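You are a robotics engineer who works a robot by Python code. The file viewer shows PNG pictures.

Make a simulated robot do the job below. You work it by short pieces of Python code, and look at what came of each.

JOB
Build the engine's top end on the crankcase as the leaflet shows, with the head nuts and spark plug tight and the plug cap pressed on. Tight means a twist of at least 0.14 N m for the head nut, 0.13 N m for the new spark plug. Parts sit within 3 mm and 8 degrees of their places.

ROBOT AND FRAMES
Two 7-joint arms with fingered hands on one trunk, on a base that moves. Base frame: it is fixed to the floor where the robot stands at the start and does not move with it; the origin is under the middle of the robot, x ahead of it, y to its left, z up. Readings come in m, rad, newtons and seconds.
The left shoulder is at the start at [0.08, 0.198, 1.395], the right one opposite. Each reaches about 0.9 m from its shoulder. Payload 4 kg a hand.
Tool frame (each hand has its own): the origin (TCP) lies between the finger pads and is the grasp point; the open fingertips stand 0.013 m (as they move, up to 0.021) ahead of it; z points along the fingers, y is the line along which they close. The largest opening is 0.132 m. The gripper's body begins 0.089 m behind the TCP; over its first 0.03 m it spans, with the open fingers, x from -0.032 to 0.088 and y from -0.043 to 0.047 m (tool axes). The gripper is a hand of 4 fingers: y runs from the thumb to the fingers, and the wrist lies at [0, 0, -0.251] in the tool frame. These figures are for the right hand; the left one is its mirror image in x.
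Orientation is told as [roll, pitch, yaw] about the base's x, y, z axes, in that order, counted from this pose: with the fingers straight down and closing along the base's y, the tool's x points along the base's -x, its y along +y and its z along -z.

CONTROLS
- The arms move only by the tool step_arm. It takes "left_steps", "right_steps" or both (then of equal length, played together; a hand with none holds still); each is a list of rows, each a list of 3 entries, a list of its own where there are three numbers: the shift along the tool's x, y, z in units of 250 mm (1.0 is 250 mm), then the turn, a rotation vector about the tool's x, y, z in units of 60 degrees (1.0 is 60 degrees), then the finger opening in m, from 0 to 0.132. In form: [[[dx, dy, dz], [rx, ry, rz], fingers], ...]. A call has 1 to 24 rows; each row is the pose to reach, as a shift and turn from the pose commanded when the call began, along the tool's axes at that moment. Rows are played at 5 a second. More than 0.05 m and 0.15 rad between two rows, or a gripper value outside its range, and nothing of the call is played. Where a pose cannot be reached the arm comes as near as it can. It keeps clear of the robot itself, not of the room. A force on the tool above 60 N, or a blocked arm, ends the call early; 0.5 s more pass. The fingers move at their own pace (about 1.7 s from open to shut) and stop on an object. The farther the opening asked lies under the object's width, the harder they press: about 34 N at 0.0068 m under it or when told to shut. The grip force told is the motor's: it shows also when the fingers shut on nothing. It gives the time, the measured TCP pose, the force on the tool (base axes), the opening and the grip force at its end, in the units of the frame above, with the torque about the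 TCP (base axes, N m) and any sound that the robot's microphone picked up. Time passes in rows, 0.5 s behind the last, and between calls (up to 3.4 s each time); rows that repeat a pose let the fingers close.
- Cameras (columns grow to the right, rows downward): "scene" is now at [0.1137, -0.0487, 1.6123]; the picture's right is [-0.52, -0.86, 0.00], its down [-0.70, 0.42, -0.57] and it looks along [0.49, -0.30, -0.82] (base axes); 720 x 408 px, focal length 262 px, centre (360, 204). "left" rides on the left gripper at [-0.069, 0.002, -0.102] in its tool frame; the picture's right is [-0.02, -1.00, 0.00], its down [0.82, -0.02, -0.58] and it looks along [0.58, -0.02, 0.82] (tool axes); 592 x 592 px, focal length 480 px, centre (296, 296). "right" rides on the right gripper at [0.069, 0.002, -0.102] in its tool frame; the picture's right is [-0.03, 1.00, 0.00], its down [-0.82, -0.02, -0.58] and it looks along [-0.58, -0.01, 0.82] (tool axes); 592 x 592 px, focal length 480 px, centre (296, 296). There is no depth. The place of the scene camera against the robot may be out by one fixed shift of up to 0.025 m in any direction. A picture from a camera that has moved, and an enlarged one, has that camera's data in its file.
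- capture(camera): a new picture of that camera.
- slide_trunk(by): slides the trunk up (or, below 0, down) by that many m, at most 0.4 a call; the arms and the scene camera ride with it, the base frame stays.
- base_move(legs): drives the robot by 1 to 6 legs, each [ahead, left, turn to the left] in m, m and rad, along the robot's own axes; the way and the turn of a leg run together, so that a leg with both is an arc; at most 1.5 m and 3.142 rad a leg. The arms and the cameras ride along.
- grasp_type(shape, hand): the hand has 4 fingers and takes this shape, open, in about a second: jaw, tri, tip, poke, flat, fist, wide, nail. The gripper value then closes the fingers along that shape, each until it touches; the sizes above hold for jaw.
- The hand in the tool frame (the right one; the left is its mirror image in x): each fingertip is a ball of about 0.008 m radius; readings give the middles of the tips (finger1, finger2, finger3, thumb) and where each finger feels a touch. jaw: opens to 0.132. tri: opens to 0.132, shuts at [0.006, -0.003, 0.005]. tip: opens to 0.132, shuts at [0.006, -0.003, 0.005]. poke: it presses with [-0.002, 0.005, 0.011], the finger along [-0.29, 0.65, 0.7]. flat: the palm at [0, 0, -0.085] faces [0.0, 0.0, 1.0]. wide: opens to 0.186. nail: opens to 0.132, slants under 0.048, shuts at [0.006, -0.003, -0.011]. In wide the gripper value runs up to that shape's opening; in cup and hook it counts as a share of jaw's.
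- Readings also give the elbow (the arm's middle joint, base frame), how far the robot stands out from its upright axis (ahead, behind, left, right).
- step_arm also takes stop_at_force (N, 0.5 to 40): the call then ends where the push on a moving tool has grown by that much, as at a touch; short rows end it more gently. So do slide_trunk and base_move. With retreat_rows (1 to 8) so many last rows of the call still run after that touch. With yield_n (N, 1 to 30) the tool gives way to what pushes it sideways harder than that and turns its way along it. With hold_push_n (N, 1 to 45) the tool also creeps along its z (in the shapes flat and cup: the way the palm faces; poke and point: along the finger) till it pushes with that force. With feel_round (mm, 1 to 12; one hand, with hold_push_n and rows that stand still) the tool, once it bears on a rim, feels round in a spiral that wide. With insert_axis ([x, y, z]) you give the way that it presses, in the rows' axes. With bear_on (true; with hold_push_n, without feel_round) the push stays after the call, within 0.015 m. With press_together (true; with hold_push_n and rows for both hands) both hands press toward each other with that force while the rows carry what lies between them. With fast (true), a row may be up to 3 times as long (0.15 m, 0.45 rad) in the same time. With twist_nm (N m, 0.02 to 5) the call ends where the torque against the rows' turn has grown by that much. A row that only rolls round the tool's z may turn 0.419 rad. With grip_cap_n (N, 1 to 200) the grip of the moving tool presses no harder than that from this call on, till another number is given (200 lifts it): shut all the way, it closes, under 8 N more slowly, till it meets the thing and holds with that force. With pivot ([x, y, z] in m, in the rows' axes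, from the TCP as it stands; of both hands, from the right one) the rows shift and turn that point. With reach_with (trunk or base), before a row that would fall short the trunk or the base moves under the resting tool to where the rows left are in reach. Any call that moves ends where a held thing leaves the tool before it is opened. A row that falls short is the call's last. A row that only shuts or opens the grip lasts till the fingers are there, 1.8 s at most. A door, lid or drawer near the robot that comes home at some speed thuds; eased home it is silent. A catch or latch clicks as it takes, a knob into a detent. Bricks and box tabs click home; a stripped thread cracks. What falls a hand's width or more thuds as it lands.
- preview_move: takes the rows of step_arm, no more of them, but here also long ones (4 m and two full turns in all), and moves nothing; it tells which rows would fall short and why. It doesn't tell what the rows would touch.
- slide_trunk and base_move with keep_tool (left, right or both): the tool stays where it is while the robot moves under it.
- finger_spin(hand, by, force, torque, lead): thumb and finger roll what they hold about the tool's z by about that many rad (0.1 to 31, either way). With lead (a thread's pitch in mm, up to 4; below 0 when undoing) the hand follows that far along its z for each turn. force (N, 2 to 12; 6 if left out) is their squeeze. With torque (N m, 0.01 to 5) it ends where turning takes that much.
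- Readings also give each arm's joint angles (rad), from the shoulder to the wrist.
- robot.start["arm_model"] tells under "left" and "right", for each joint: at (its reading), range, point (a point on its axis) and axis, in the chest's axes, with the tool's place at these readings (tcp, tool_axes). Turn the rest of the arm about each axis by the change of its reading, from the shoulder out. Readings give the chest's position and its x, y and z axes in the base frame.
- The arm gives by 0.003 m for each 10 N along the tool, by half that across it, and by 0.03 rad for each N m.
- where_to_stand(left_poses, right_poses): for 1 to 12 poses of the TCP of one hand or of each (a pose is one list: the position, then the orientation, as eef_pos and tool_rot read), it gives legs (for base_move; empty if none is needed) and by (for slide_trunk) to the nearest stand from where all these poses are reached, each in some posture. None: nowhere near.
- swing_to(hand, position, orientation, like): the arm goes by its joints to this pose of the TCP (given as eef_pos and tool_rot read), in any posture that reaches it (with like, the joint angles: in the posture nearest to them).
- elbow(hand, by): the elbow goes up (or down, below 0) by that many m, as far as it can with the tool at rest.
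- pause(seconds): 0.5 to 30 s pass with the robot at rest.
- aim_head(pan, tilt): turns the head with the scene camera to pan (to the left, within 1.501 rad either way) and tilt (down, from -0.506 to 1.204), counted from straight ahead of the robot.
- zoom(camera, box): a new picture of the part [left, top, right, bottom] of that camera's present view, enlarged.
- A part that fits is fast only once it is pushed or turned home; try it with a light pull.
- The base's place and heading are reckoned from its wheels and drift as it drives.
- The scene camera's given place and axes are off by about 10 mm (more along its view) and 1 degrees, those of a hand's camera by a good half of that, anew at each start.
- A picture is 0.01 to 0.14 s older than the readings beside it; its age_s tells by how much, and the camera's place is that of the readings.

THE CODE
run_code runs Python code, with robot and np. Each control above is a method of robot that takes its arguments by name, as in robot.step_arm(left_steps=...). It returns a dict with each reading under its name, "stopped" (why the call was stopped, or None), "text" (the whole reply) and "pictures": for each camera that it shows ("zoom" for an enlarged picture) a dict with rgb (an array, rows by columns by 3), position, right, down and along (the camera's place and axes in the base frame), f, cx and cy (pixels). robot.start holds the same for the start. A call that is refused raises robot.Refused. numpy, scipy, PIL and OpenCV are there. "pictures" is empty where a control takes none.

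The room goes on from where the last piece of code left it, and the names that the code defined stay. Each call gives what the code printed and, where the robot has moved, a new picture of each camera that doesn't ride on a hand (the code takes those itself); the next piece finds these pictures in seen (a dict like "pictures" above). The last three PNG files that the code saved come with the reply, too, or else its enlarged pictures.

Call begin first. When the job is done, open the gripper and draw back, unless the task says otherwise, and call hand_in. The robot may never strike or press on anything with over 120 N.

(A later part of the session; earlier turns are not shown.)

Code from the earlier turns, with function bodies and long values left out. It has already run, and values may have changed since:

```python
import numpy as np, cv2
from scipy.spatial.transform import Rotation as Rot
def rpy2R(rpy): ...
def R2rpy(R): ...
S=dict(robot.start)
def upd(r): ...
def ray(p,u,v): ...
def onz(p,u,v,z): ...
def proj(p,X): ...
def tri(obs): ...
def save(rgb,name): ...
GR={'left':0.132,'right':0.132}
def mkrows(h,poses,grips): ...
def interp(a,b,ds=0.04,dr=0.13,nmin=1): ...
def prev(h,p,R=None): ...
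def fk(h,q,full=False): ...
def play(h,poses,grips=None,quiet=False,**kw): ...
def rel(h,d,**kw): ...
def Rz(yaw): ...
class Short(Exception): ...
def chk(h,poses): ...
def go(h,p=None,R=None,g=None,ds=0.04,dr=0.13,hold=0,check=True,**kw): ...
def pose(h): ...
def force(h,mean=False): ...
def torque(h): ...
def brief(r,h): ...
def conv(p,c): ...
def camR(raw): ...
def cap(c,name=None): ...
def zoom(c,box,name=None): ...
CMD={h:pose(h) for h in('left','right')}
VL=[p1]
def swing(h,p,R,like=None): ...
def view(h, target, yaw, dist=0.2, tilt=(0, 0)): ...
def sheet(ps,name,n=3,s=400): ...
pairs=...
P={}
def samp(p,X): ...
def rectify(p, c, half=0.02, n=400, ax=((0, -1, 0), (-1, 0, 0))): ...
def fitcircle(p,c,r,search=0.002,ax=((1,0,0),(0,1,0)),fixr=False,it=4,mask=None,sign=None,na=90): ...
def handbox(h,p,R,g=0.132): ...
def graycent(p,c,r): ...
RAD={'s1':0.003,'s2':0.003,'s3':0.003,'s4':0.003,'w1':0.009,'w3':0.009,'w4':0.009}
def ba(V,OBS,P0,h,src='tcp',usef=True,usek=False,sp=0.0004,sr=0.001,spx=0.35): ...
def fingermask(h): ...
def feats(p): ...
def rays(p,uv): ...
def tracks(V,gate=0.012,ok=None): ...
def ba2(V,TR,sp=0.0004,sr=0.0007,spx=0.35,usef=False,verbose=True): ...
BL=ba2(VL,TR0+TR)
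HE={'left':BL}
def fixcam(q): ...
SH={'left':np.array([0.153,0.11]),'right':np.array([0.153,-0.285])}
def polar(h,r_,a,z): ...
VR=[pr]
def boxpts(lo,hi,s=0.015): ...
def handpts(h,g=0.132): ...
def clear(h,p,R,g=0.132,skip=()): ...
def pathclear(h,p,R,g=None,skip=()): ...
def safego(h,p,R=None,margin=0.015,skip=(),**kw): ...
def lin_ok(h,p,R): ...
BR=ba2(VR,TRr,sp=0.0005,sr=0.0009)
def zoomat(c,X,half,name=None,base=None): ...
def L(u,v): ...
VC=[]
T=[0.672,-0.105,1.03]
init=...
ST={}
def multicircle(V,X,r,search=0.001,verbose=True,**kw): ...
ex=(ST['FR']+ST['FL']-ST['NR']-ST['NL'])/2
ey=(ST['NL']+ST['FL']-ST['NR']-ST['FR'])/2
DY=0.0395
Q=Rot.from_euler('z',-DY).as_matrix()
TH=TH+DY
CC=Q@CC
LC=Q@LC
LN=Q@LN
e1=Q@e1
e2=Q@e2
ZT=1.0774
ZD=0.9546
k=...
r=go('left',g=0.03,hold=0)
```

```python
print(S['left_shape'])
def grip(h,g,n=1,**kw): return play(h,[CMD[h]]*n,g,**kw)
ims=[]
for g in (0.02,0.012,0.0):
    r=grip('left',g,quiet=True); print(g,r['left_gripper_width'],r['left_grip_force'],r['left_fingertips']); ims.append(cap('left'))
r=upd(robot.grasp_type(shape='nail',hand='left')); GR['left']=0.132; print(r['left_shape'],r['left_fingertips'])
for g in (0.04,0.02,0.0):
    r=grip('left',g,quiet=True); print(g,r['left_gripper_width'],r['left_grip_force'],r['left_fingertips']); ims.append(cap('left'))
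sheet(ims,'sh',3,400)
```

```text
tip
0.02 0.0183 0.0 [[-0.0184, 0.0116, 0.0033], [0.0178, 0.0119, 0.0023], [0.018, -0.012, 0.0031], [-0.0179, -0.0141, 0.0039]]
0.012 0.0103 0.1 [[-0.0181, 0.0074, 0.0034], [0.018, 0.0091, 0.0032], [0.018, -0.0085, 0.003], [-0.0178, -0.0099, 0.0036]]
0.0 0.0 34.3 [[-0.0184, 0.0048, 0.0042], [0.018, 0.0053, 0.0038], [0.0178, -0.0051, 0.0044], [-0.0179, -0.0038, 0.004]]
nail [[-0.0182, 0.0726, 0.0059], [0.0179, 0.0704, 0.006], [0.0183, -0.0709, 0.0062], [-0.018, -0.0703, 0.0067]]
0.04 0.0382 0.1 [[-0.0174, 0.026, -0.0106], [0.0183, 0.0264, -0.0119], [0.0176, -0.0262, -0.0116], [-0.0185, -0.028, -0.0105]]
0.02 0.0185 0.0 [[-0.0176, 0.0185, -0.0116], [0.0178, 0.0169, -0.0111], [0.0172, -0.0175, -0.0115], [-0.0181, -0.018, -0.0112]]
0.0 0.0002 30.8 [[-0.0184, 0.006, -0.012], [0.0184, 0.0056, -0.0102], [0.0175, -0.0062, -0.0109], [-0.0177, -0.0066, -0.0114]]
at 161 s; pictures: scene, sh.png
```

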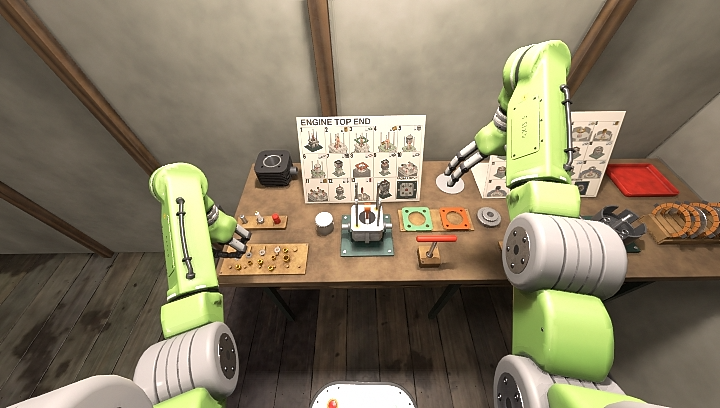

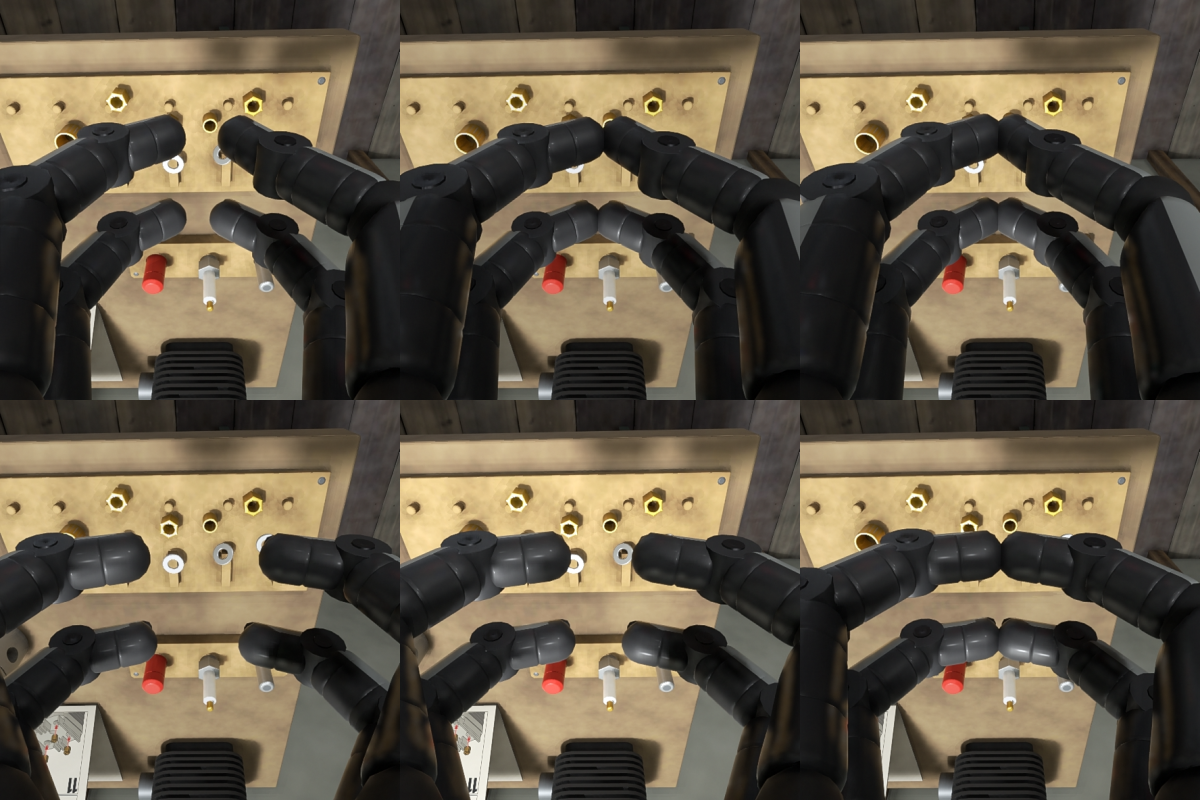

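```python
r=upd(robot.grasp_type(shape='jaw',hand='left')); GR['left']=0.132
imj=[]
for g in (0.055,0.02,0.011):
    r=grip('left',g,quiet=True); print(g,r['left_gripper_width'],r['left_grip_force'],r['left_fingertips']); imj.append(cap('left'))
def grid(im,step,col=(0,255,0)):
    im=np.ascontiguousarray(np.clip(im,0,255).astype(np.uint8)); n=im.shape[0]; ov=im.copy()
    for i in np.arange(n/2%step,n,step):
        cv2.line(ov,(int(i),0),(int(i),n),col,1); cv2.line(ov,(0,int(i)),(n,int(i)),col,1)
    return cv2.addWeighted(ov,0.35,im,0.65,0)
def gam(im,g=0.55): return 255*(np.clip(im,0,255)/255)**g
out=[]
for p in [imj[0],imj[1],imj[2],ims[0],ims[3],ims[4]]:
    tp,tR=p['tool']; out.append(grid(gam(rectify(p,tp+tR@[0.018,0,-0.02],0.06,400,(-tR[:,1],tR[:,2]))),400/12))
save(np.vstack([np.hstack(out[:3]),np.hstack(out[3:])]),'sh.png')
```

```text
0.055 0.054 0.0 [[-0.018, 0.0343, 0.0047], [0.0186, 0.0346, 0.0048], [0.0176, -0.0345, 0.0048], [-0.0182, -0.035, 0.0052]]
0.02 0.0201 0.2 [[-0.0172, 0.0165, 0.005], [0.0178, 0.0161, 0.0052], [0.0174, -0.016, 0.0052], [-0.0178, -0.0183, 0.0049]]
0.011 0.0108 0.1 [[-0.0185, 0.0079, 0.0031], [0.0179, 0.0076, 0.0028], [0.0186, -0.0084, 0.003], [-0.0177, -0.0099, 0.0024]]
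at 166 s; pictures: scene, sh.png
```

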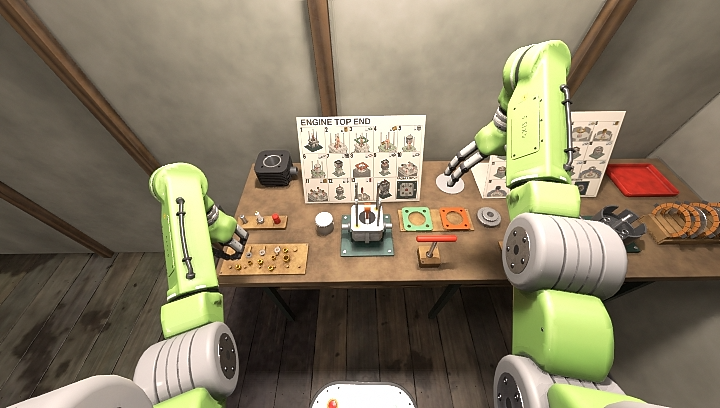

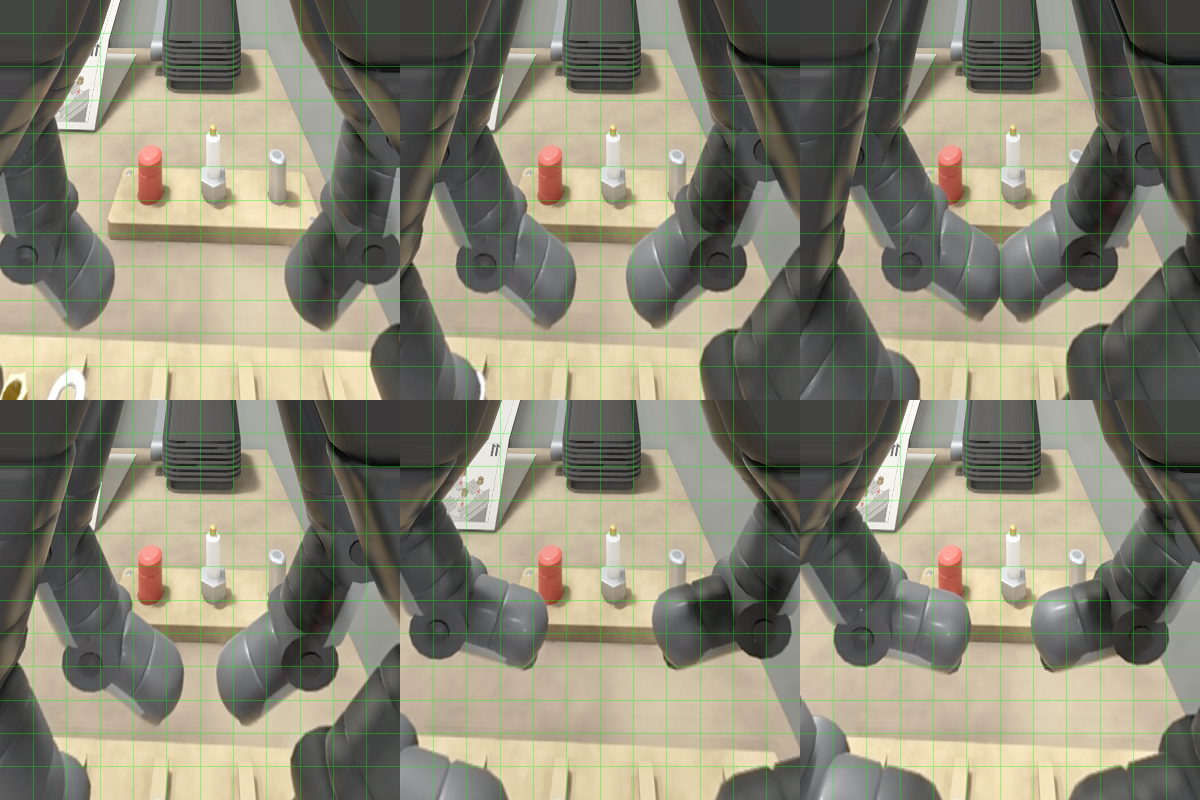

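```python
OB={'table':([0.5,-1.5,0.7],[1.05,0.35,0.853]),'board':([0.53,0.075,0.8],[0.64,0.34,0.877]),'rack':([0.69,0.16,0.8],[0.75,0.335,0.927]),
 'case':([0.588,-0.195,0.8],[0.748,-0.033,0.957]),'studs':([0.632,-0.149,0.8],[0.704,-0.078,1.078]),'wrench':([0.54,-0.38,0.8],[0.60,-0.24,0.985]),
 'piston':([0.665,0.0,0.8],[0.73,0.07,0.915]),'cyl':([0.87,0.11,0.8],[1.0,0.30,0.96]),'right parts':([0.52,-1.5,0.8],[0.95,-0.21,0.89])}
def Rt(yaw,tx=0,ty=0): return Rot.from_rotvec([tx,ty,0]).as_matrix()@Rz(yaw)
r=safego('right',[0.668,-0.30,1.13],Rt(1.57,0.0),quiet=True)
r=safego('right',[0.668,-0.23,1.10],Rt(1.57,0.8))
r=safego('left',[0.62,0.15,1.06],Rz(-np.pi*0.75),quiet=True)
r=safego('left',[0.668,0.0,1.13],Rz(-np.pi/2))
pr=cap('right','r1')
```

```text
R t=171.8 pos [ 0.6684 -0.2275  1.0984] rpy [ 0.008 -0.795  1.571] F [ 0.4 -0.3  0. ]  T [-0.02 -0.03 -0.01] w 0.1321 gf 0.1
L t=175.8 pos [0.6656 0.0019 1.1323] rpy [-0.001 -0.001 -1.571] F [ 0.3  0.2 -0.3]  T [ 0.01  0.   -0.02] w 0.0109 gf 0.1
at 176 s; pictures: scene, r1.png
```

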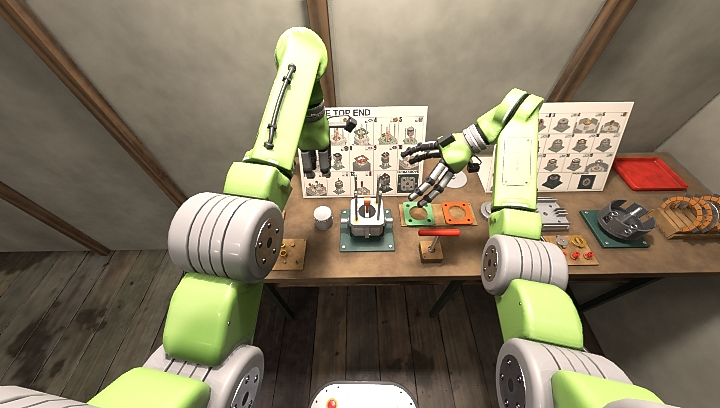

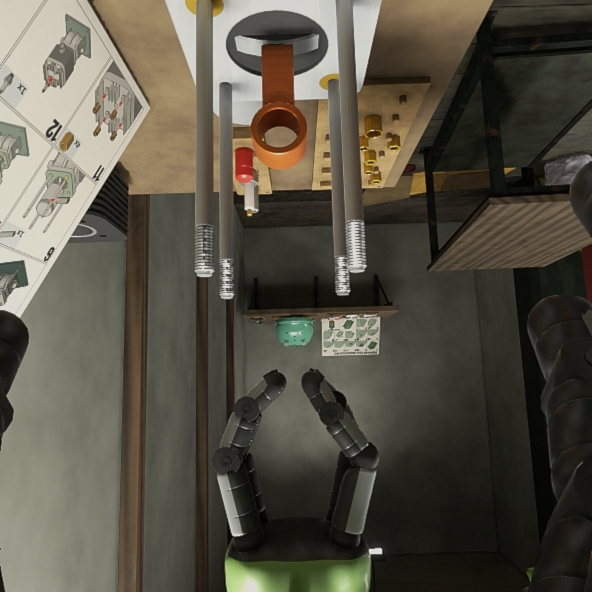

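```python
def prof(label_):
    r=upd(robot.pause(seconds=1.0)); print(label_,r['left_gripper_width'],r['left_fingertips'])
    tp,tR=pose('left'); c=tp+tR@[-0.018,0,-0.035]
    z=zoomat('right',c,0.065); return grid(gam(rectify(z,c,0.06,400,(tR[:,1],tR[:,2]))),400/12)
out=[prof('jaw .011')]
grip('left',0.03,quiet=True); out.append(prof('jaw .03'))
upd(robot.grasp_type(shape='tip',hand='left')); GR['left']=0.132
grip('left',0.02,quiet=True); out.append(prof('tip .02'))
grip('left',0.011,quiet=True); out.append(prof('tip .011'))
upd(robot.grasp_type(shape='nail',hand='left')); GR['left']=0.132
grip('left',0.028,quiet=True); out.append(prof('nail .028'))
upd(robot.grasp_type(shape='poke',hand='left')); GR['left']=0.132
out.append(prof('poke'))
save(np.vstack([np.hstack(out[:3]),np.hstack(out[3:])]),'sh.png')
```

```text
jaw .011 0.0109 [[-0.0176, 0.0129, 0.0056], [0.0182, 0.0123, 0.0043], [0.0183, -0.0128, 0.0065], [-0.0181, -0.0134, 0.0053]]
jaw .03 0.0296 [[-0.0174, 0.0232, 0.0056], [0.0183, 0.0225, 0.0047], [0.0187, -0.0234, 0.0061], [-0.0183, -0.0223, 0.0049]]
tip .02 0.0204 [[-0.0184, 0.0181, 0.0044], [0.0181, 0.0174, 0.0055], [0.0182, -0.0185, 0.0052], [-0.0177, -0.0183, 0.0047]]
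tip .011 0.0107 [[-0.0181, 0.0133, 0.0047], [0.0179, 0.0138, 0.0054], [0.0184, -0.0132, 0.0046], [-0.0185, -0.013, 0.0047]]
nail .028 0.0268 [[-0.0178, 0.022, -0.0109], [0.0182, 0.021, -0.0108], [0.0173, -0.022, -0.0113], [-0.0176, -0.0225, -0.0106]]
poke 0.0 [[-0.0183, 0.0107, -0.0331], [0.0173, 0.0115, -0.0333], [0.0172, -0.0114, -0.0333], [-0.0004, 0.0, 0.0056]]
at 192 s; pictures: scene, sh.png
```

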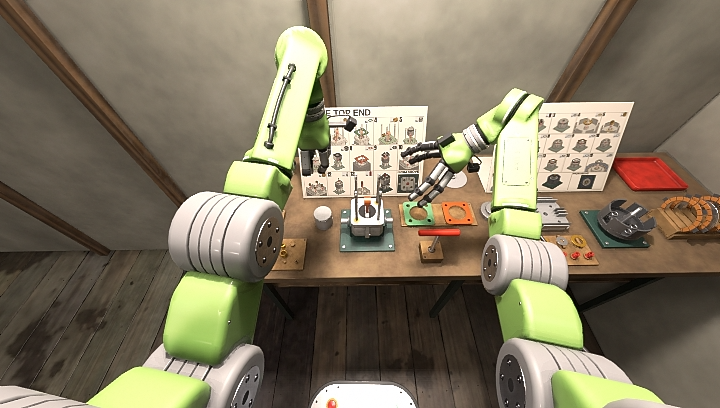

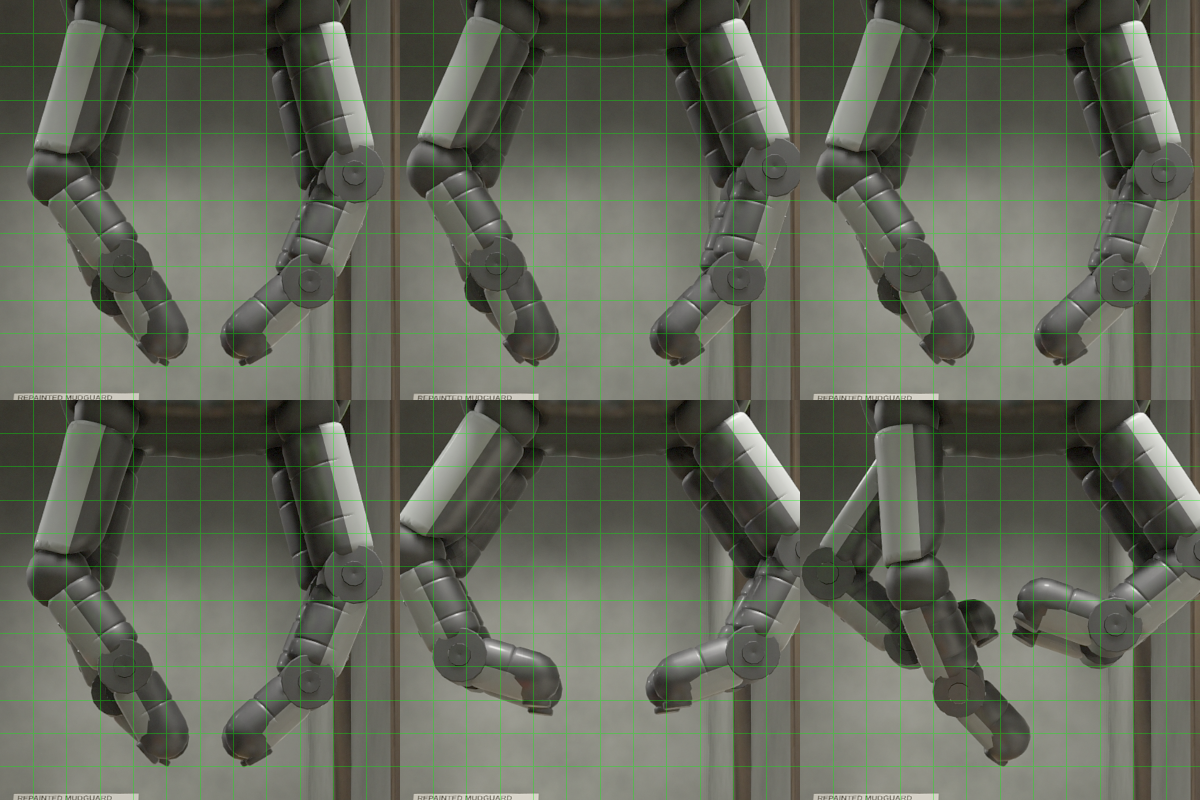

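```python
upd(robot.grasp_type(shape='tip',hand='left')); GR['left']=0.132
r=safego('left',[0.62,0.16,1.06],Rz(-np.pi*0.75),quiet=True)
# re-triangulate with fitted camera
for k,(a,b) in pairs.items():
    if k not in RAD or k=='s2': P[k]=tri([(VL[2],a[0]/2,a[1]/2),(VL[8],b[0]/2,b[1]/2)])[0]
    print(k,P[k])
VB=[]
for yaw,t in [(-np.pi,(0,0.2)),(-np.pi/2,(-0.2,0))]:
    p,R=view('left',[0.57,0.19,0.87],yaw,0.22,t); safego('left',p,R,0.012,quiet=True,hold=1)
    pb=cap('left'); VB.append({k:zoomat('left',P[k],0.022,base=pb) for k in('slA','slB','brg','n2')})
sheet([v[k] for v in VB for k in v],'sh',4,300)
```

```text
s1 [0.6296 0.0821 0.8576]
s2 [0.5389 0.3312 0.8574]
s3 [0.7385 0.1665 0.8628]
s4 [0.701  0.3249 0.8635]
w1 [0.5889 0.2951 0.8592]
w3 [0.6012 0.2171 0.8671]
w4 [0.6091 0.1715 0.8672]
slA [0.5663 0.2482 0.8706]
slB [0.5815 0.179  0.8711]
brg [0.577  0.1368 0.8744]
n1 [0.5521 0.2798 0.8709]
n2 [0.5686 0.2167 0.8711]
n3 [0.5468 0.1803 0.8712]
n4 [0.6068 0.1454 0.8709]
plugtip [0.7197 0.2461 0.9225]
captop [0.7194 0.1909 0.8978]
pintop [0.7199 0.3014 0.8985]
at 200 s; pictures: scene, sh.png
```

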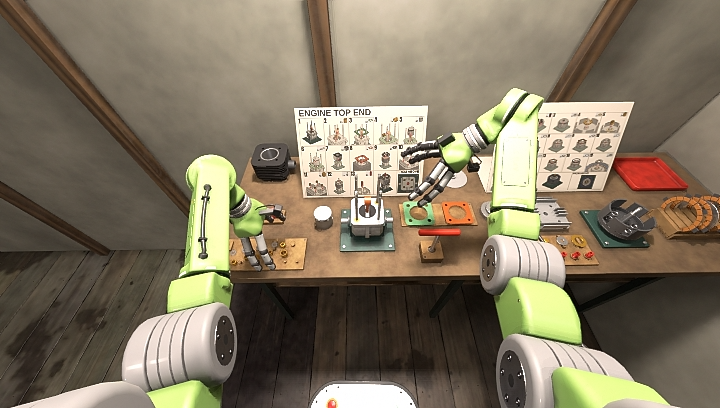

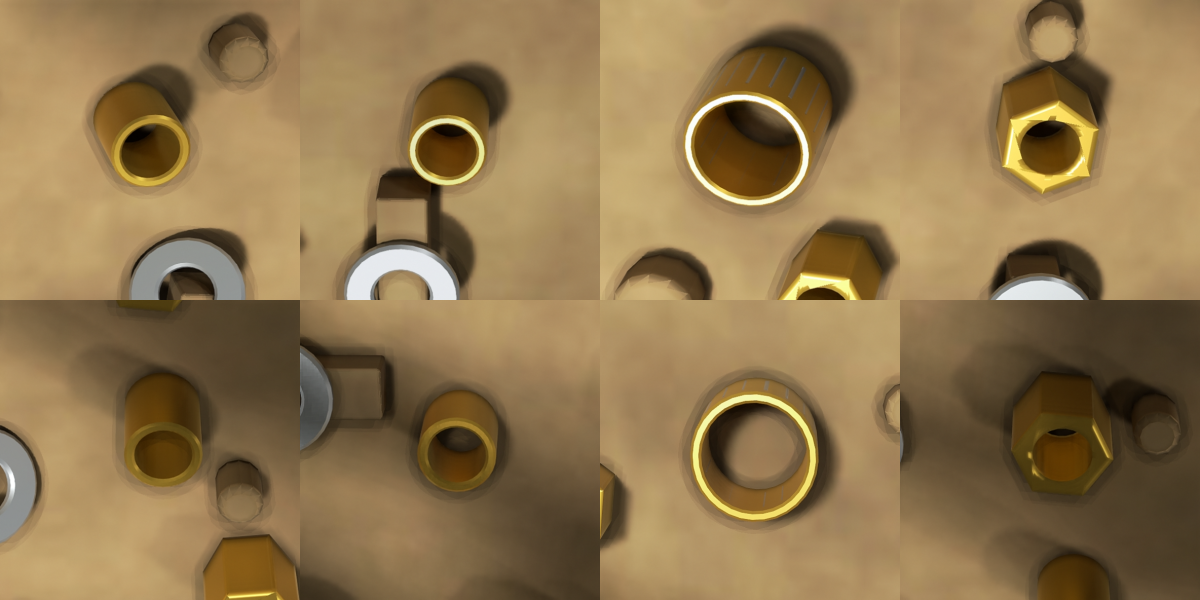

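```python
for k,ri,ro in(('slA',0.0043,0.0056),('slB',0.0043,0.0056),('brg',0.0076,0.009)):
    print(k); X=multicircle([v[k] for v in VB],P[k],ri,0.0008,sign=(1,1,0)); multicircle([v[k] for v in VB],X,ro,0.0005); P[k]=X
def mm(im,half):
    return grid(im,im.shape[0]/(2*half*1000))
out=[mm(rectify(VB[0][k],P[k],0.01,400),0.01) for k in('slB','brg','n2')]
pr=cap('right'); E0=np.array([CC[0],CC[1]-0.009,1.012])
ze=zoomat('right',E0,0.03,base=pr); save(ze['rgb'],'z1.png')
save(np.hstack(out),'sh.png')
```

```text
slA
[0.5657 0.2477 0.8725] res [0.06 0.06] r [4.36 4.38] e [0.03 0.04]
[0.5658 0.2478 0.8729] res [0.01 0.01] r [5.4  5.64] e [0.01 0.03]
slB
[0.5802 0.1789 0.8739] res [0.05 0.05] r [4.63 4.43] e [0.01 0.02]
[0.5804 0.1789 0.8736] res [0.01 0.01] r [5.39 5.73] e [0.01 0.01]
brg
[0.5761 0.1374 0.877 ] res [0.3 0.3] r [8.14 8.14] e [0.01 0.01]
[0.5761 0.1373 0.877 ] res [0.3 0.3] r [8.96 8.94] e [0.01 0.01]
at 200 s; pictures: z1.png, sh.png
```

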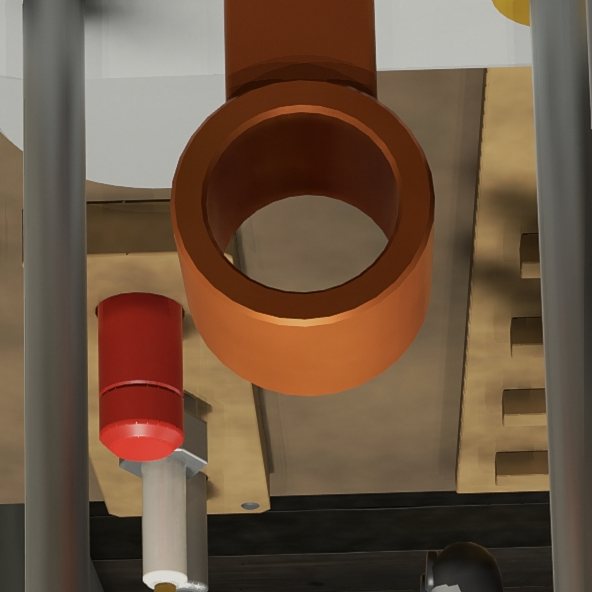

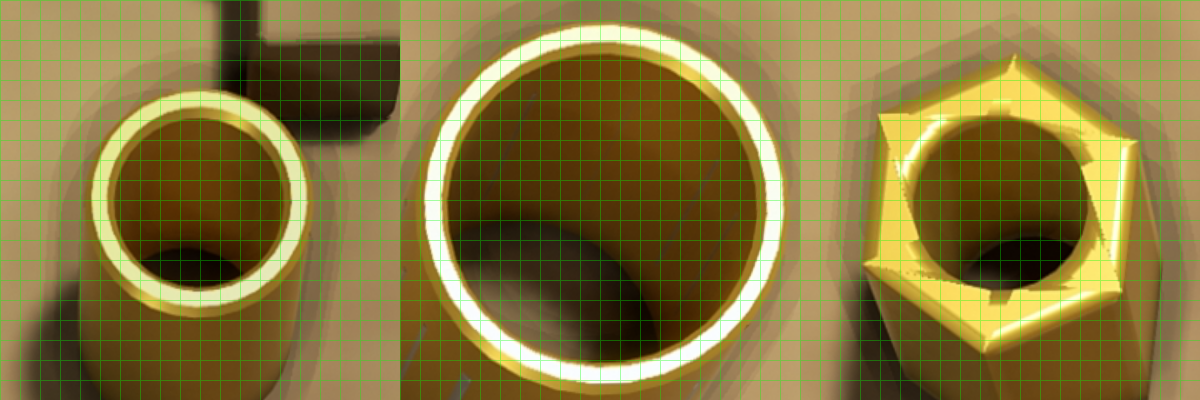

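```python
ZB=0.8575
def go(h,p=None,R=None,g=None,ds=0.04,dr=0.13,hold=0,check=True,**kw):
    CMD[h]=pose(h)
    if p is None: p=CMD[h][0]
    if R is None: R=CMD[h][1]
    ps_=interp(CMD[h],(np.array(p,float),R),ds,dr)
    if check: chk(h,ps_)
    ps_+= [ps_[-1]]*hold
    return play(h,ps_,g,**kw)
def rel(h,d,**kw):
    CMD[h]=pose(h); return go(h,CMD[h][0]+np.array(d,float),**kw)
def grip(h,g,n=1,**kw):
    CMD[h]=pose(h); return play(h,[CMD[h]]*n,g,**kw)
def wait(s=0.5): return upd(robot.pause(seconds=s))
def shape(h,s):
    r=upd(robot.grasp_type(shape=s,hand=h)); GR[h]=0.186 if s=='wide' else 0.132; return r
def fingerballs(h,g,g2=None,nail=False):
    # spheres (x,y,z,r) in the tool frame; g for the far pair, g2 for the camera-side pair
    s=-1 if h=='left' else 1; out=[]
    for x,gg in((-s*0.018,g),(s*0.018,g if g2 is None else g2)):
        for sy in(-1,1):
            a=gg/2+0.008; f=np.clip(1-(gg-0.03)/0.11,0,1)
            ch=[(a,0.005,0.008),(a+0.018*f,-0.011-0.008*(1-f),0.009),(0.043+0.27*gg,-0.043-0.008*(1-f),0.0105),(0.028,-0.09,0.012)]
            if nail: ch=[(a,-0.011,0.008),(a+0.023,-0.019,0.009),(0.054+0.2*gg,-0.051,0.0105),(0.028,-0.09,0.012)]
            ch=np.array(ch)
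            for i in range(3):
                for t in np.linspace(0,1,7):
                    q=ch[i]*(1-t)+ch[i+1]*t; out.append([x,sy*q[0],q[1],q[2]])
    body=boxpts([-0.025,-0.037,-0.13],[0.09,0.037,-0.097],0.012)*[s,1,1]
    wr=np.c_[np.zeros((8,2)),np.linspace(-0.15,-0.27,8),np.full(8,0.048)]
    return np.vstack([out,np.c_[body,np.full(len(body),0.011)],wr])
CY={}  # name: (x,y,r,z0,z1)
def setcy(k,X,r,z0=0.8): CY[k]=(X[0],X[1],r,z0,X[2])
for k,r_ in dict(slA=.0057,slB=.0057,brg=.0093,n1=.0075,n2=.0075,n3=.0075,n4=.0075,w1=.009,w3=.009,w4=.009,plugtip=.011,captop=.009,pintop=.0075).items(): setcy(k,P[k],r_)
a,b=VL[2],VL[8]
for i,(ua,ub) in enumerate([((210,731),(1076,363)),((357,726),(887,366)),((504,726),(703,371)),((650,719),(517,373)),((778,717),(357,374)),((891,715),(214,377)),((841,540),(336,568))]):
    X=tri([(a,ua[0]/2,ua[1]/2),(b,ub[0]/2,ub[1]/2)])[0]; setcy('peg%d'%i,X,0.0035 if i<6 else 0.007); print('peg',X)
BX={}
for i,(ua,ub) in enumerate([((171,510),(1008,602)),((332,505),(850,604)),((491,503),(692,606)),((650,500),(535,609))]):
    X=tri([(a,ua[0]/2,ua[1]/2),(b,ub[0]/2,ub[1]/2)])[0]; BX['bar%d'%i]=([X[0]-0.031,X[1]-0.004,0.8],[X[0],X[1]+0.004,X[2]]); print('bar',X)
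P['w2']=tri([(a,352/2,609/2),(b,855/2,510/2)])[0]; print(P['w2']); setcy('w2',P['w2']+[0,0,0.005],0.009)
for k in ST: setcy('st'+k,ST[k],0.004)
BX['case']=([CC[0]-0.047,CC[1]-0.047,0.8],[CC[0]+0.047,CC[1]+0.047,ZD]); BX['rod']=([CC[0]-0.014,CC[1]-0.01,0.8],[CC[0]+0.014,CC[1]+0.01,1.026])
BX['shaft']=([CC[0]-0.05,CC[1]-0.08,0.8],[CC[0]+0.05,CC[1]+0.08,0.93]); BX['wrench']=OB['wrench']; BX['cyl']=OB['cyl']; BX['piston']=OB['piston']
def fclear(h,p,R,g,g2=None,skip=(),nail=False,top=3):
    B=fingerballs(h,g,g2,nail); X=B[:,:3]@R.T+p; out=[]
    for k,(x,y,r_,z0,z1) in CY.items():
        if k in skip: continue
        d=np.hypot(np.maximum(np.hypot(X[:,0]-x,X[:,1]-y)-r_,0),np.maximum(np.maximum(X[:,2]-z1,z0-X[:,2]),0))-B[:,3]; out.append((round(float(d.min())*1e3,1),k))
    for k,(lo,hi) in BX.items():
        if k in skip: continue
        d=np.linalg.norm(np.maximum(np.maximum(np.array(lo)-X,X-np.array(hi)),0),axis=1)-B[:,3]; out.append((round(float(d.min())*1e3,1),k))
    return sorted(out)[:top]
PF={'left':np.array([0.018,0,0.005]),'right':np.array([-0.018,0,0.005])}
def Rp(h,yaw,th): return rpy2R([0,-th if h=='left' else th,yaw])
def pinch(h,X,yaw,th,pt=None):
    R=Rp(h,yaw,th); return np.array(X)-R@(PF[h] if pt is None else pt),R
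cv=HE['left']['c']-PF['left']; TOPL=np.arctan2(-cv[0],-cv[2]); print(HE['left']['c'],TOPL)
for k in('slA','slB'):
    for yaw in np.arange(-1.6,0.81,0.2):
        print(k,round(yaw,1),fclear('left',*pinch('left',[*P[k][:2],ZB+0.0105],yaw,TOPL),0.019,skip=(k,)))
```

```text
peg [0.5544 0.3077 0.8631]
peg [0.5544 0.2621 0.8624]
peg [0.554  0.2167 0.8641]
peg [0.5542 0.1713 0.8625]
peg [0.5536 0.1318 0.8624]
peg [0.5535 0.0967 0.8628]
peg [0.6109 0.1163 0.8624]
bar [0.6255 0.3066 0.8642]
bar [0.6256 0.2615 0.8637]
bar [0.6251 0.2165 0.8641]
bar [0.6249 0.1716 0.8645]
[0.5942 0.259  0.8642]
[-0.0682  0.0007 -0.1048] 0.6654101202536054
slA -1.6 [(-5.2, 'w2'), (3.7, 'bar1'), (5.0, 'peg1')]
slA -1.4 [(-6.4, 'w2'), (2.5, 'bar1'), (7.9, 'peg1')]
slA -1.2 [(-6.7, 'w2'), (3.4, 'bar1'), (10.7, 'peg1')]
slA -1.0 [(-4.9, 'w2'), (5.5, 'bar1'), (10.7, 'peg2')]
slA -0.8 [(-1.7, 'w2'), (7.9, 'peg2'), (8.3, 'bar1')]
slA -0.6 [(1.8, 'w2'), (4.9, 'peg2'), (5.4, 'n2')]
slA -0.4 [(2.1, 'n2'), (2.5, 'peg2'), (4.3, 'n1')]
slA -0.2 [(-1.9, 'n2'), (-0.8, 'n1'), (1.7, 'peg2')]
slA -0.0 [(-5.8, 'n2'), (-4.1, 'n1'), (1.9, 'peg1')]
slA 0.2 [(-7.2, 'n2'), (-5.1, 'n1'), (-0.6, 'peg1')]
slA 0.4 [(-6.7, 'n2'), (-4.5, 'n1'), (-2.2, 'peg1')]
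slA 0.6 [(-4.3, 'n2'), (-2.4, 'peg1'), (-1.1, 'n1')]
slA 0.8 [(-2.4, 'peg1'), (0.2, 'n2'), (3.2, 'n1')]
slB -1.6 [(-5.4, 'n3'), (-4.1, 'w4'), (-3.5, 'bar3')]
slB -1.4 [(-5.7, 'n3'), (-1.3, 'w4'), (-0.8, 'bar3')]
slB -1.2 [(-4.8, 'n3'), (0.0, 'peg3'), (1.7, 'w4')]
slB -1.0 [(-1.2, 'n3'), (0.7, 'peg3'), (3.5, 'w3')]
slB -0.8 [(1.8, 'w3'), (2.9, 'peg3'), (3.8, 'n3')]
slB -0.6 [(2.0, 'w3'), (5.1, 'bar2'), (6.1, 'peg3')]
slB -0.4 [(3.5, 'n2'), (3.7, 'brg'), (4.1, 'w3')]
slB -0.2 [(-2.5, 'brg'), (-0.7, 'n2'), (7.7, 'w3')]
slB -0.0 [(-7.2, 'brg'), (-2.9, 'n2'), (7.4, 'bar3')]
slB 0.2 [(-7.4, 'brg'), (-2.7, 'n2'), (4.3, 'bar3')]
slB 0.4 [(-5.4, 'brg'), (0.1, 'n2'), (1.1, 'bar3')]
slB 0.6 [(-1.9, 'bar3'), (-0.3, 'brg'), (1.7, 'n4')]
slB 0.8 [(-4.2, 'bar3'), (-1.0, 'n4'), (0.1, 'w4')]
at 200 s; pictures: none, as the robot has not moved
```

```python
p,R=pinch('left',[*P['slB'][:2],ZB+0.0105],-0.42,TOPL)
r=safego('left',[0.56,0.18,1.0],Rp('left',-0.42,0.3),0.012,g=0.04,quiet=True)
r=go('left',p+[0,0,0.06],R,g=0.02,hold=2)
r=go('left',p+[0,0,0.025],R,ds=0.01,hold=2)
print(S['left_joint angles'],S['left_fingertips'])
pb=cap('left','l1'); z=zoomat('left',P['slB'],0.025,'z1',pb)
c,rr,e=fitcircle(z,P['slB'],0.0054,0.0015); print(c,rr,e,P['slB'])
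```

```text
(cmd reset; err 0.0585 0.330)
L t=202.8 pos [0.564  0.1789 0.9951] rpy [-0.001 -0.335 -0.42 ] F [ 0.3 -0.7  0.9]  T [-0.02 -0.01  0.  ] w 0.0232 gf 2.9
   | stopped in row 2 (left hand): the arm was blocked (arm near the robot's body); the commanded pose is now the measured one
L t=205.6 pos [0.5906 0.1753 0.9063] rpy [ 0.001 -0.667 -0.418] F [ 0.9 -0.1 -0.2] mF [ 0.17 -0.04 -0.4 ] T [-0.   -0.03  0.  ] w 0.02 gf 0.0
[0.468, -0.723, 1.297, 1.058, 0.93, -1.426, 1.042] [[-0.0182, 0.0179, 0.0043], [0.0181, 0.018, 0.0049], [0.0184, -0.0183, 0.0044], [-0.0174, -0.0172, 0.0055]]
[0.5824 0.1799 0.8739] 0.004943022842713456 6.236947917337043e-05 [0.5802 0.1789 0.8739]
at 206 s; pictures: scene, l1.png, z1.png
```

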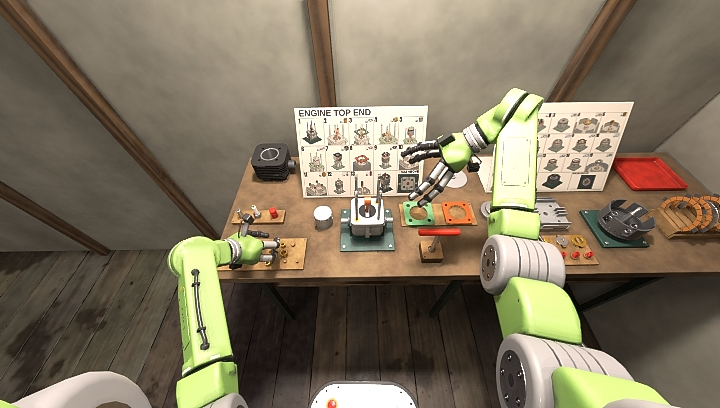

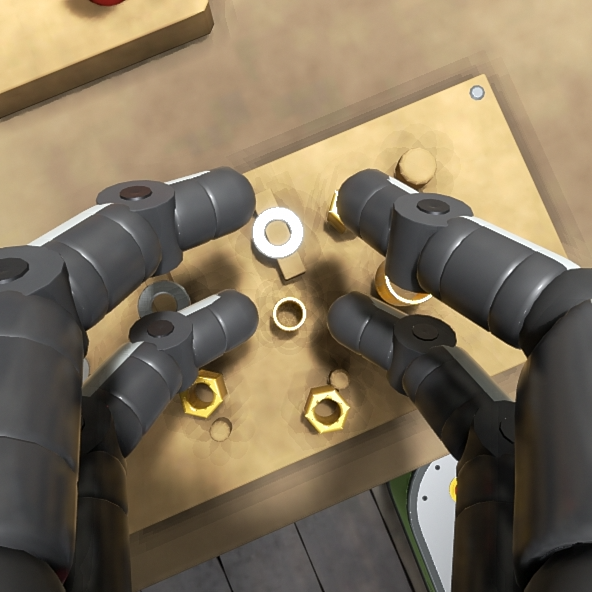

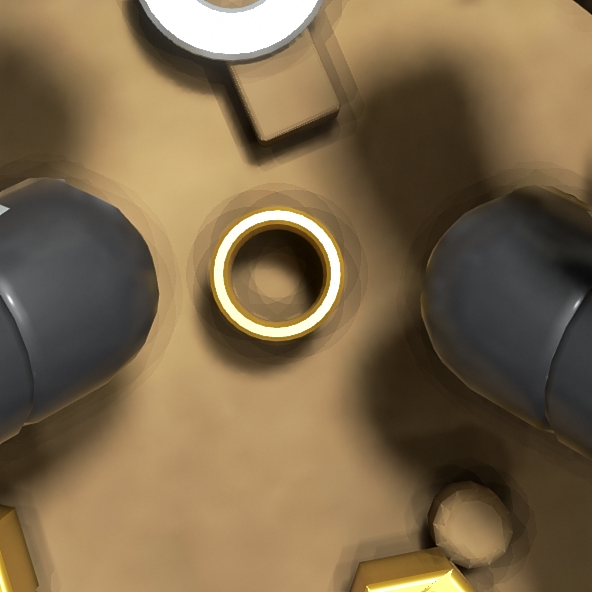

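```python
class Stopped(Exception): pass
_play=play
def play(h,poses,grips=None,quiet=False,okstop=False,**kw):
    r=_play(h,poses,grips,quiet,**kw)
    if r['stopped'] and not(okstop or 'stop_at_force' in kw or 'twist_nm' in kw or 'feel_round' in kw): raise Stopped(r['stopped'])
    return r
VL.append(pb)
def tipfit(z,h,g,x=None):
    tp,tR=z['tool']; out=[]
    for sy in(1,-1):
        c=tp+tR@(PF[h]*[1 if x is None else x,1,1]+[0,sy*(g/2+0.008),0]); v=c-z['position']; v/=np.linalg.norm(v)
        a1=-sy*tR[:,1]; a1=a1-v*(a1@v); a1/=np.linalg.norm(a1); a2=np.cross(v,a1)
        cc,rr,e=fitcircle(z,c,0.008,0.0025,ax=(a1,a2),mask=lambda t:np.cos(t)>0.2,sign=(1,0,-1),fixr=True,na=180)
        out.append(tR.T@(cc-tp))
    return np.array(out)
tf=tipfit(z,'left',0.02); print(tf,tf.mean(0))
c,rr,e=fitcircle(z,c,0.0054,0.002,sign=(-1,-1,-1)); print(c,rr,e)
c2,rr,e=fitcircle(z,c,0.0046,0.0004,sign=(1,1,1)); print(c2,rr,e)
tp,tR=z['tool']; print(c-(tp+tR@tf.mean(0)))
```

```text
[[ 0.018   0.018   0.005 ]
 [ 0.018  -0.0181  0.005 ]] [ 0.018  -0.0001  0.005 ]
[0.5827 0.1796 0.8739] 0.00534371440627371 1.2495566873603134e-05
[0.5827 0.1796 0.8739] 0.004547160994161866 8.426433968493259e-06
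[ 0.0021  0.0003 -0.0174]
at 206 s; pictures: none, as the robot has not moved
```

```python
r=rel('left',[0.0021,0.0003,-0.006],ds=0.01)
r=rel('left',[0,0,-0.0164],ds=0.005,stop_at_force=4,hold=1)
pb=cap('left'); z=zoomat('left',[*c[:2],0.872],0.025,'z1',pb)
c,rr,e=fitcircle(z,[*c[:2],0.8724],0.0054,0.002,sign=(-1,-1,-1)); tp,tR=z['tool']; print(c,rr,e,c-(tp+tR@PF['left']))
```

```text
L t=206.2 pos [0.5928 0.1733 0.8994] rpy [ 0.    -0.664 -0.423] F [ 0.6  0.2 -0.6]  T [-0.01  0.05 -0.02] w 0.02 gf 0.1
L t=207.5 pos [0.5933 0.1737 0.8852] rpy [-0.    -0.663 -0.42 ] F [-0.2  0.4  0.3]  T [ 0.01  0.01 -0.01] w 0.02 gf 0.1
[0.5818 0.1783 0.8724] 0.005416303627252907 1.0427000446861217e-05 [-0.0008 -0.0004  0.002 ]
at 208 s; pictures: scene, z1.png
```

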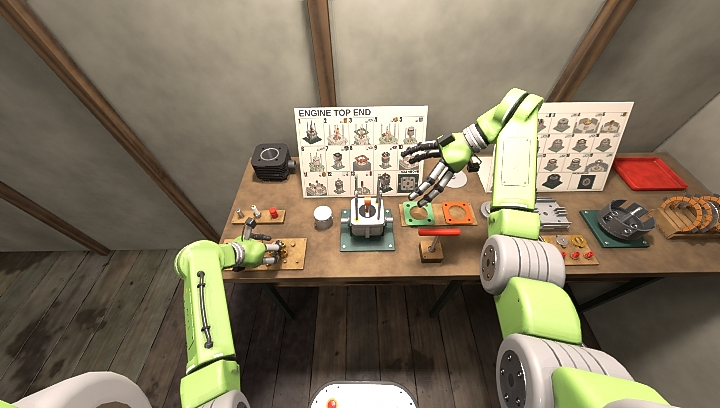

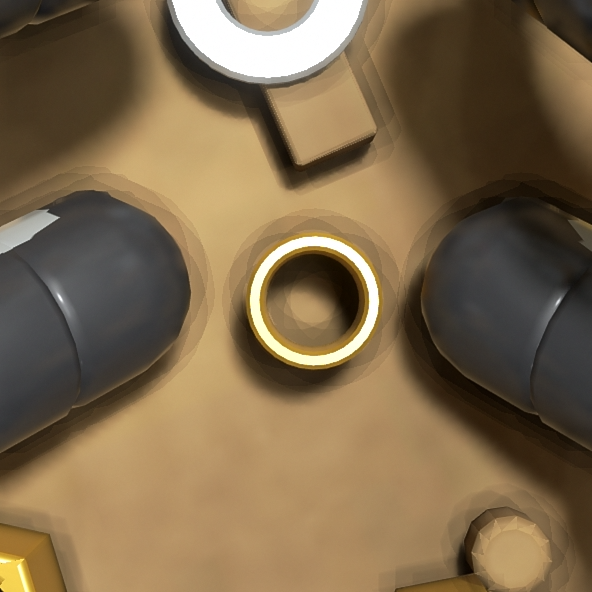

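```python
r=rel('left',[-0.0008,-0.0004,-0.0015],ds=0.005,stop_at_force=4,hold=1)
r=grip('left',0.0,grip_cap_n=10); r=wait(0.5); print(r['text'])
pb=cap('left'); z=zoomat('left',[*c[:2],0.872],0.025,'z1',pb)
r=rel('left',[0,0,0.03],ds=0.008,hold=1)
pb=cap('left'); tp,tR=pb['tool']; z=zoomat('left',tp+tR@PF['left'],0.02,'z2',pb)
```

```text
L t=208.1 pos [0.5923 0.1753 0.8835] rpy [-0.002 -0.667 -0.418] F [ 0.2 -0.1 -0.4]  T [-0.    0.01  0.04] w 0.02 gf 0.2
L t=209.4 pos [0.5922 0.1752 0.8834] rpy [ 0.001 -0.666 -0.423] F [-0.6 -0.2  0.1] mF [-0.05  0.06  0.17] T [-0.01  0.02 -0.02] w 0.0019 gf 9.8
   | left_touch: [-, [0.0189, 0.0067, 0.0062], [0.0174, -0.0053, 0.0046], -]
time: 209.9
left_eef_pos: [0.6166, 0.0353, 0.8834]
left_tool_rot: [0.0, -0.666, -0.651]
left_force: [0.4, -0.4, 1.1]
left_mean force: [0.12, 0.43, 0.12]
left_wrist_torque: [0.03, 0.01, -0.04]
left_gripper_width: 0.0015
left_grip_force: 10.4
left_shape: tip
left_fingertips: [[-0.0178, 0.0065, 0.004], [0.0179, 0.0115, 0.0051], [0.0184, -0.0103, 0.0054], [-0.0183, -0.0048, 0.0037]]
left_touch: [-, [0.0185, 0.0054, 0.005], [0.0175, -0.0048, 0.0044], -]
left_joint angles: [0.468, -0.681, 1.239, 1.019, 0.92, -1.365, 0.991]
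left_elbow: [0.1904, 0.0707, 1.1139]
right_eef_pos: [0.5958, -0.373, 1.0965]
right_tool_rot: [0.008, -0.796, 1.338]
right_force: [-0.3, -0.4, 0.1]
right_mean force: [-0.04, -0.27, -0.06]
right_wrist_torque: [-0.03, 0.01, 0.01]
right_gripper_width: 0.1321
right_grip_force: 0.1
right_shape: jaw
right_fingertips: [[0.0183, 0.0743, 0.0049], [-0.0182, 0.0737, 0.0045], [-0.0183, -0.0745, 0.0055], [0.0177, -0.0744, 0.0049]]
right_joint angles: [0.183, 0.468, 0.654, 0.881, 2.848, 2.735, -1.0]
right_elbow: [0.2907, -0.4201, 1.1831]
trunk travel left (down, up): [-0.78, 0.06]
robot x, y, heading: [0.0484, -0.1037, -0.27]
stands out: [0.684, 0.275, 0.399, 0.356]
chest position: [0.0522, -0.1043, 1.3694]
chest axes: [[0.9647, -0.2635, -0.0022], [0.2635, 0.9647, 0.0], [0.0022, -0.0006, 1.0]]
head pan, tilt: [0.002, 0.902]
stops so far: 2
L t=211.1 pos [0.5935 0.1733 0.9141] rpy [ 0.001 -0.667 -0.422] F [ 0.1 -0.5  0. ]  T [ 0.02  0.03 -0.06] w 0.0015 gf 10.2
   | left_touch: [-, [0.0181, 0.0062, 0.0045], [0.0183, -0.0053, 0.0048], -]
at 211 s; pictures: scene, z1.png, z2.png
```

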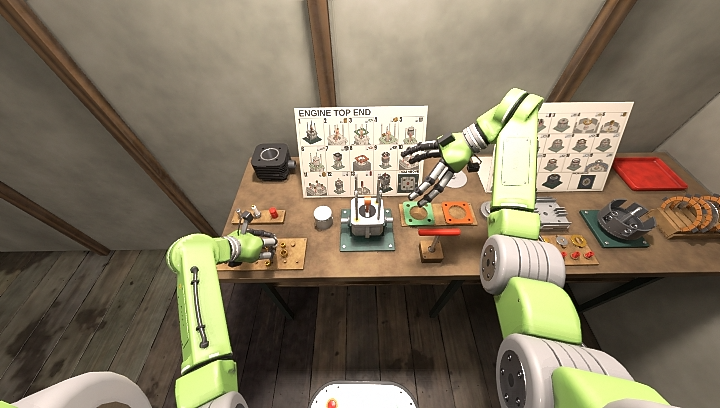

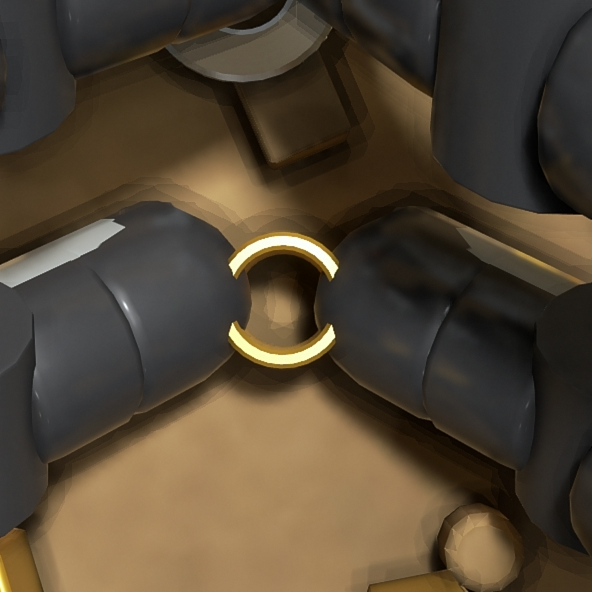

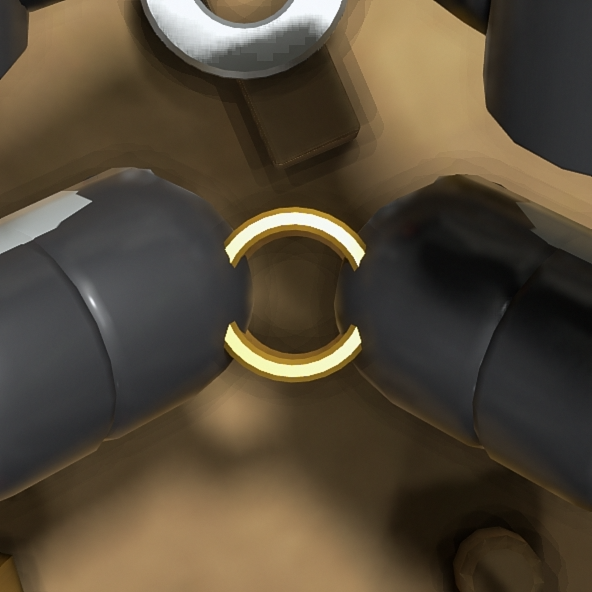

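```python
r=rel('left',[0,0,-0.022],ds=0.008,quiet=True)
out=[]
for capn in (5,3):
    r=grip('left',0.0,n=3,grip_cap_n=capn); r=wait(1.0); print(r['left_fingertips'],r['left_grip_force'])
    pb=cap('left'); tp,tR=pb['tool']; out.append(zoomat('left',tp+tR@PF['left'],0.015,None,pb))
sheet(out,'sh',2,592)
```

```text
L t=213.2 pos [0.5916 0.1736 0.8931] rpy [-0.    -0.669 -0.418] F [ 0.7 -0.3 -0.1] mF [-0.01  0.26  0.03] T [-0.05  0.04  0.  ] w 0.002 gf 5.2
   | left_touch: [-, [0.0178, 0.005, 0.0063], [0.0179, -0.0052, 0.0057], -]
[[-0.0178, 0.0065, 0.004], [0.018, 0.0107, 0.0066], [0.0175, -0.0108, 0.0051], [-0.0178, -0.0054, 0.0041]] 4.9
L t=214.9 pos [0.5916 0.1736 0.8931] rpy [ 0.001 -0.666 -0.422] F [-0.5 -0.1  0. ] mF [-0.21 -0.08 -0.15] T [-0.01 -0.02  0.  ] w 0.0024 gf 3.0
   | left_touch: [-, [0.0182, 0.0052, 0.0056], [0.0182, -0.0049, 0.0062], -]
[[-0.0181, 0.007, 0.005], [0.0184, 0.012, 0.0063], [0.0179, -0.0113, 0.0055], [-0.0178, -0.0075, 0.0038]] 3.5
at 216 s; pictures: scene, sh.png
```

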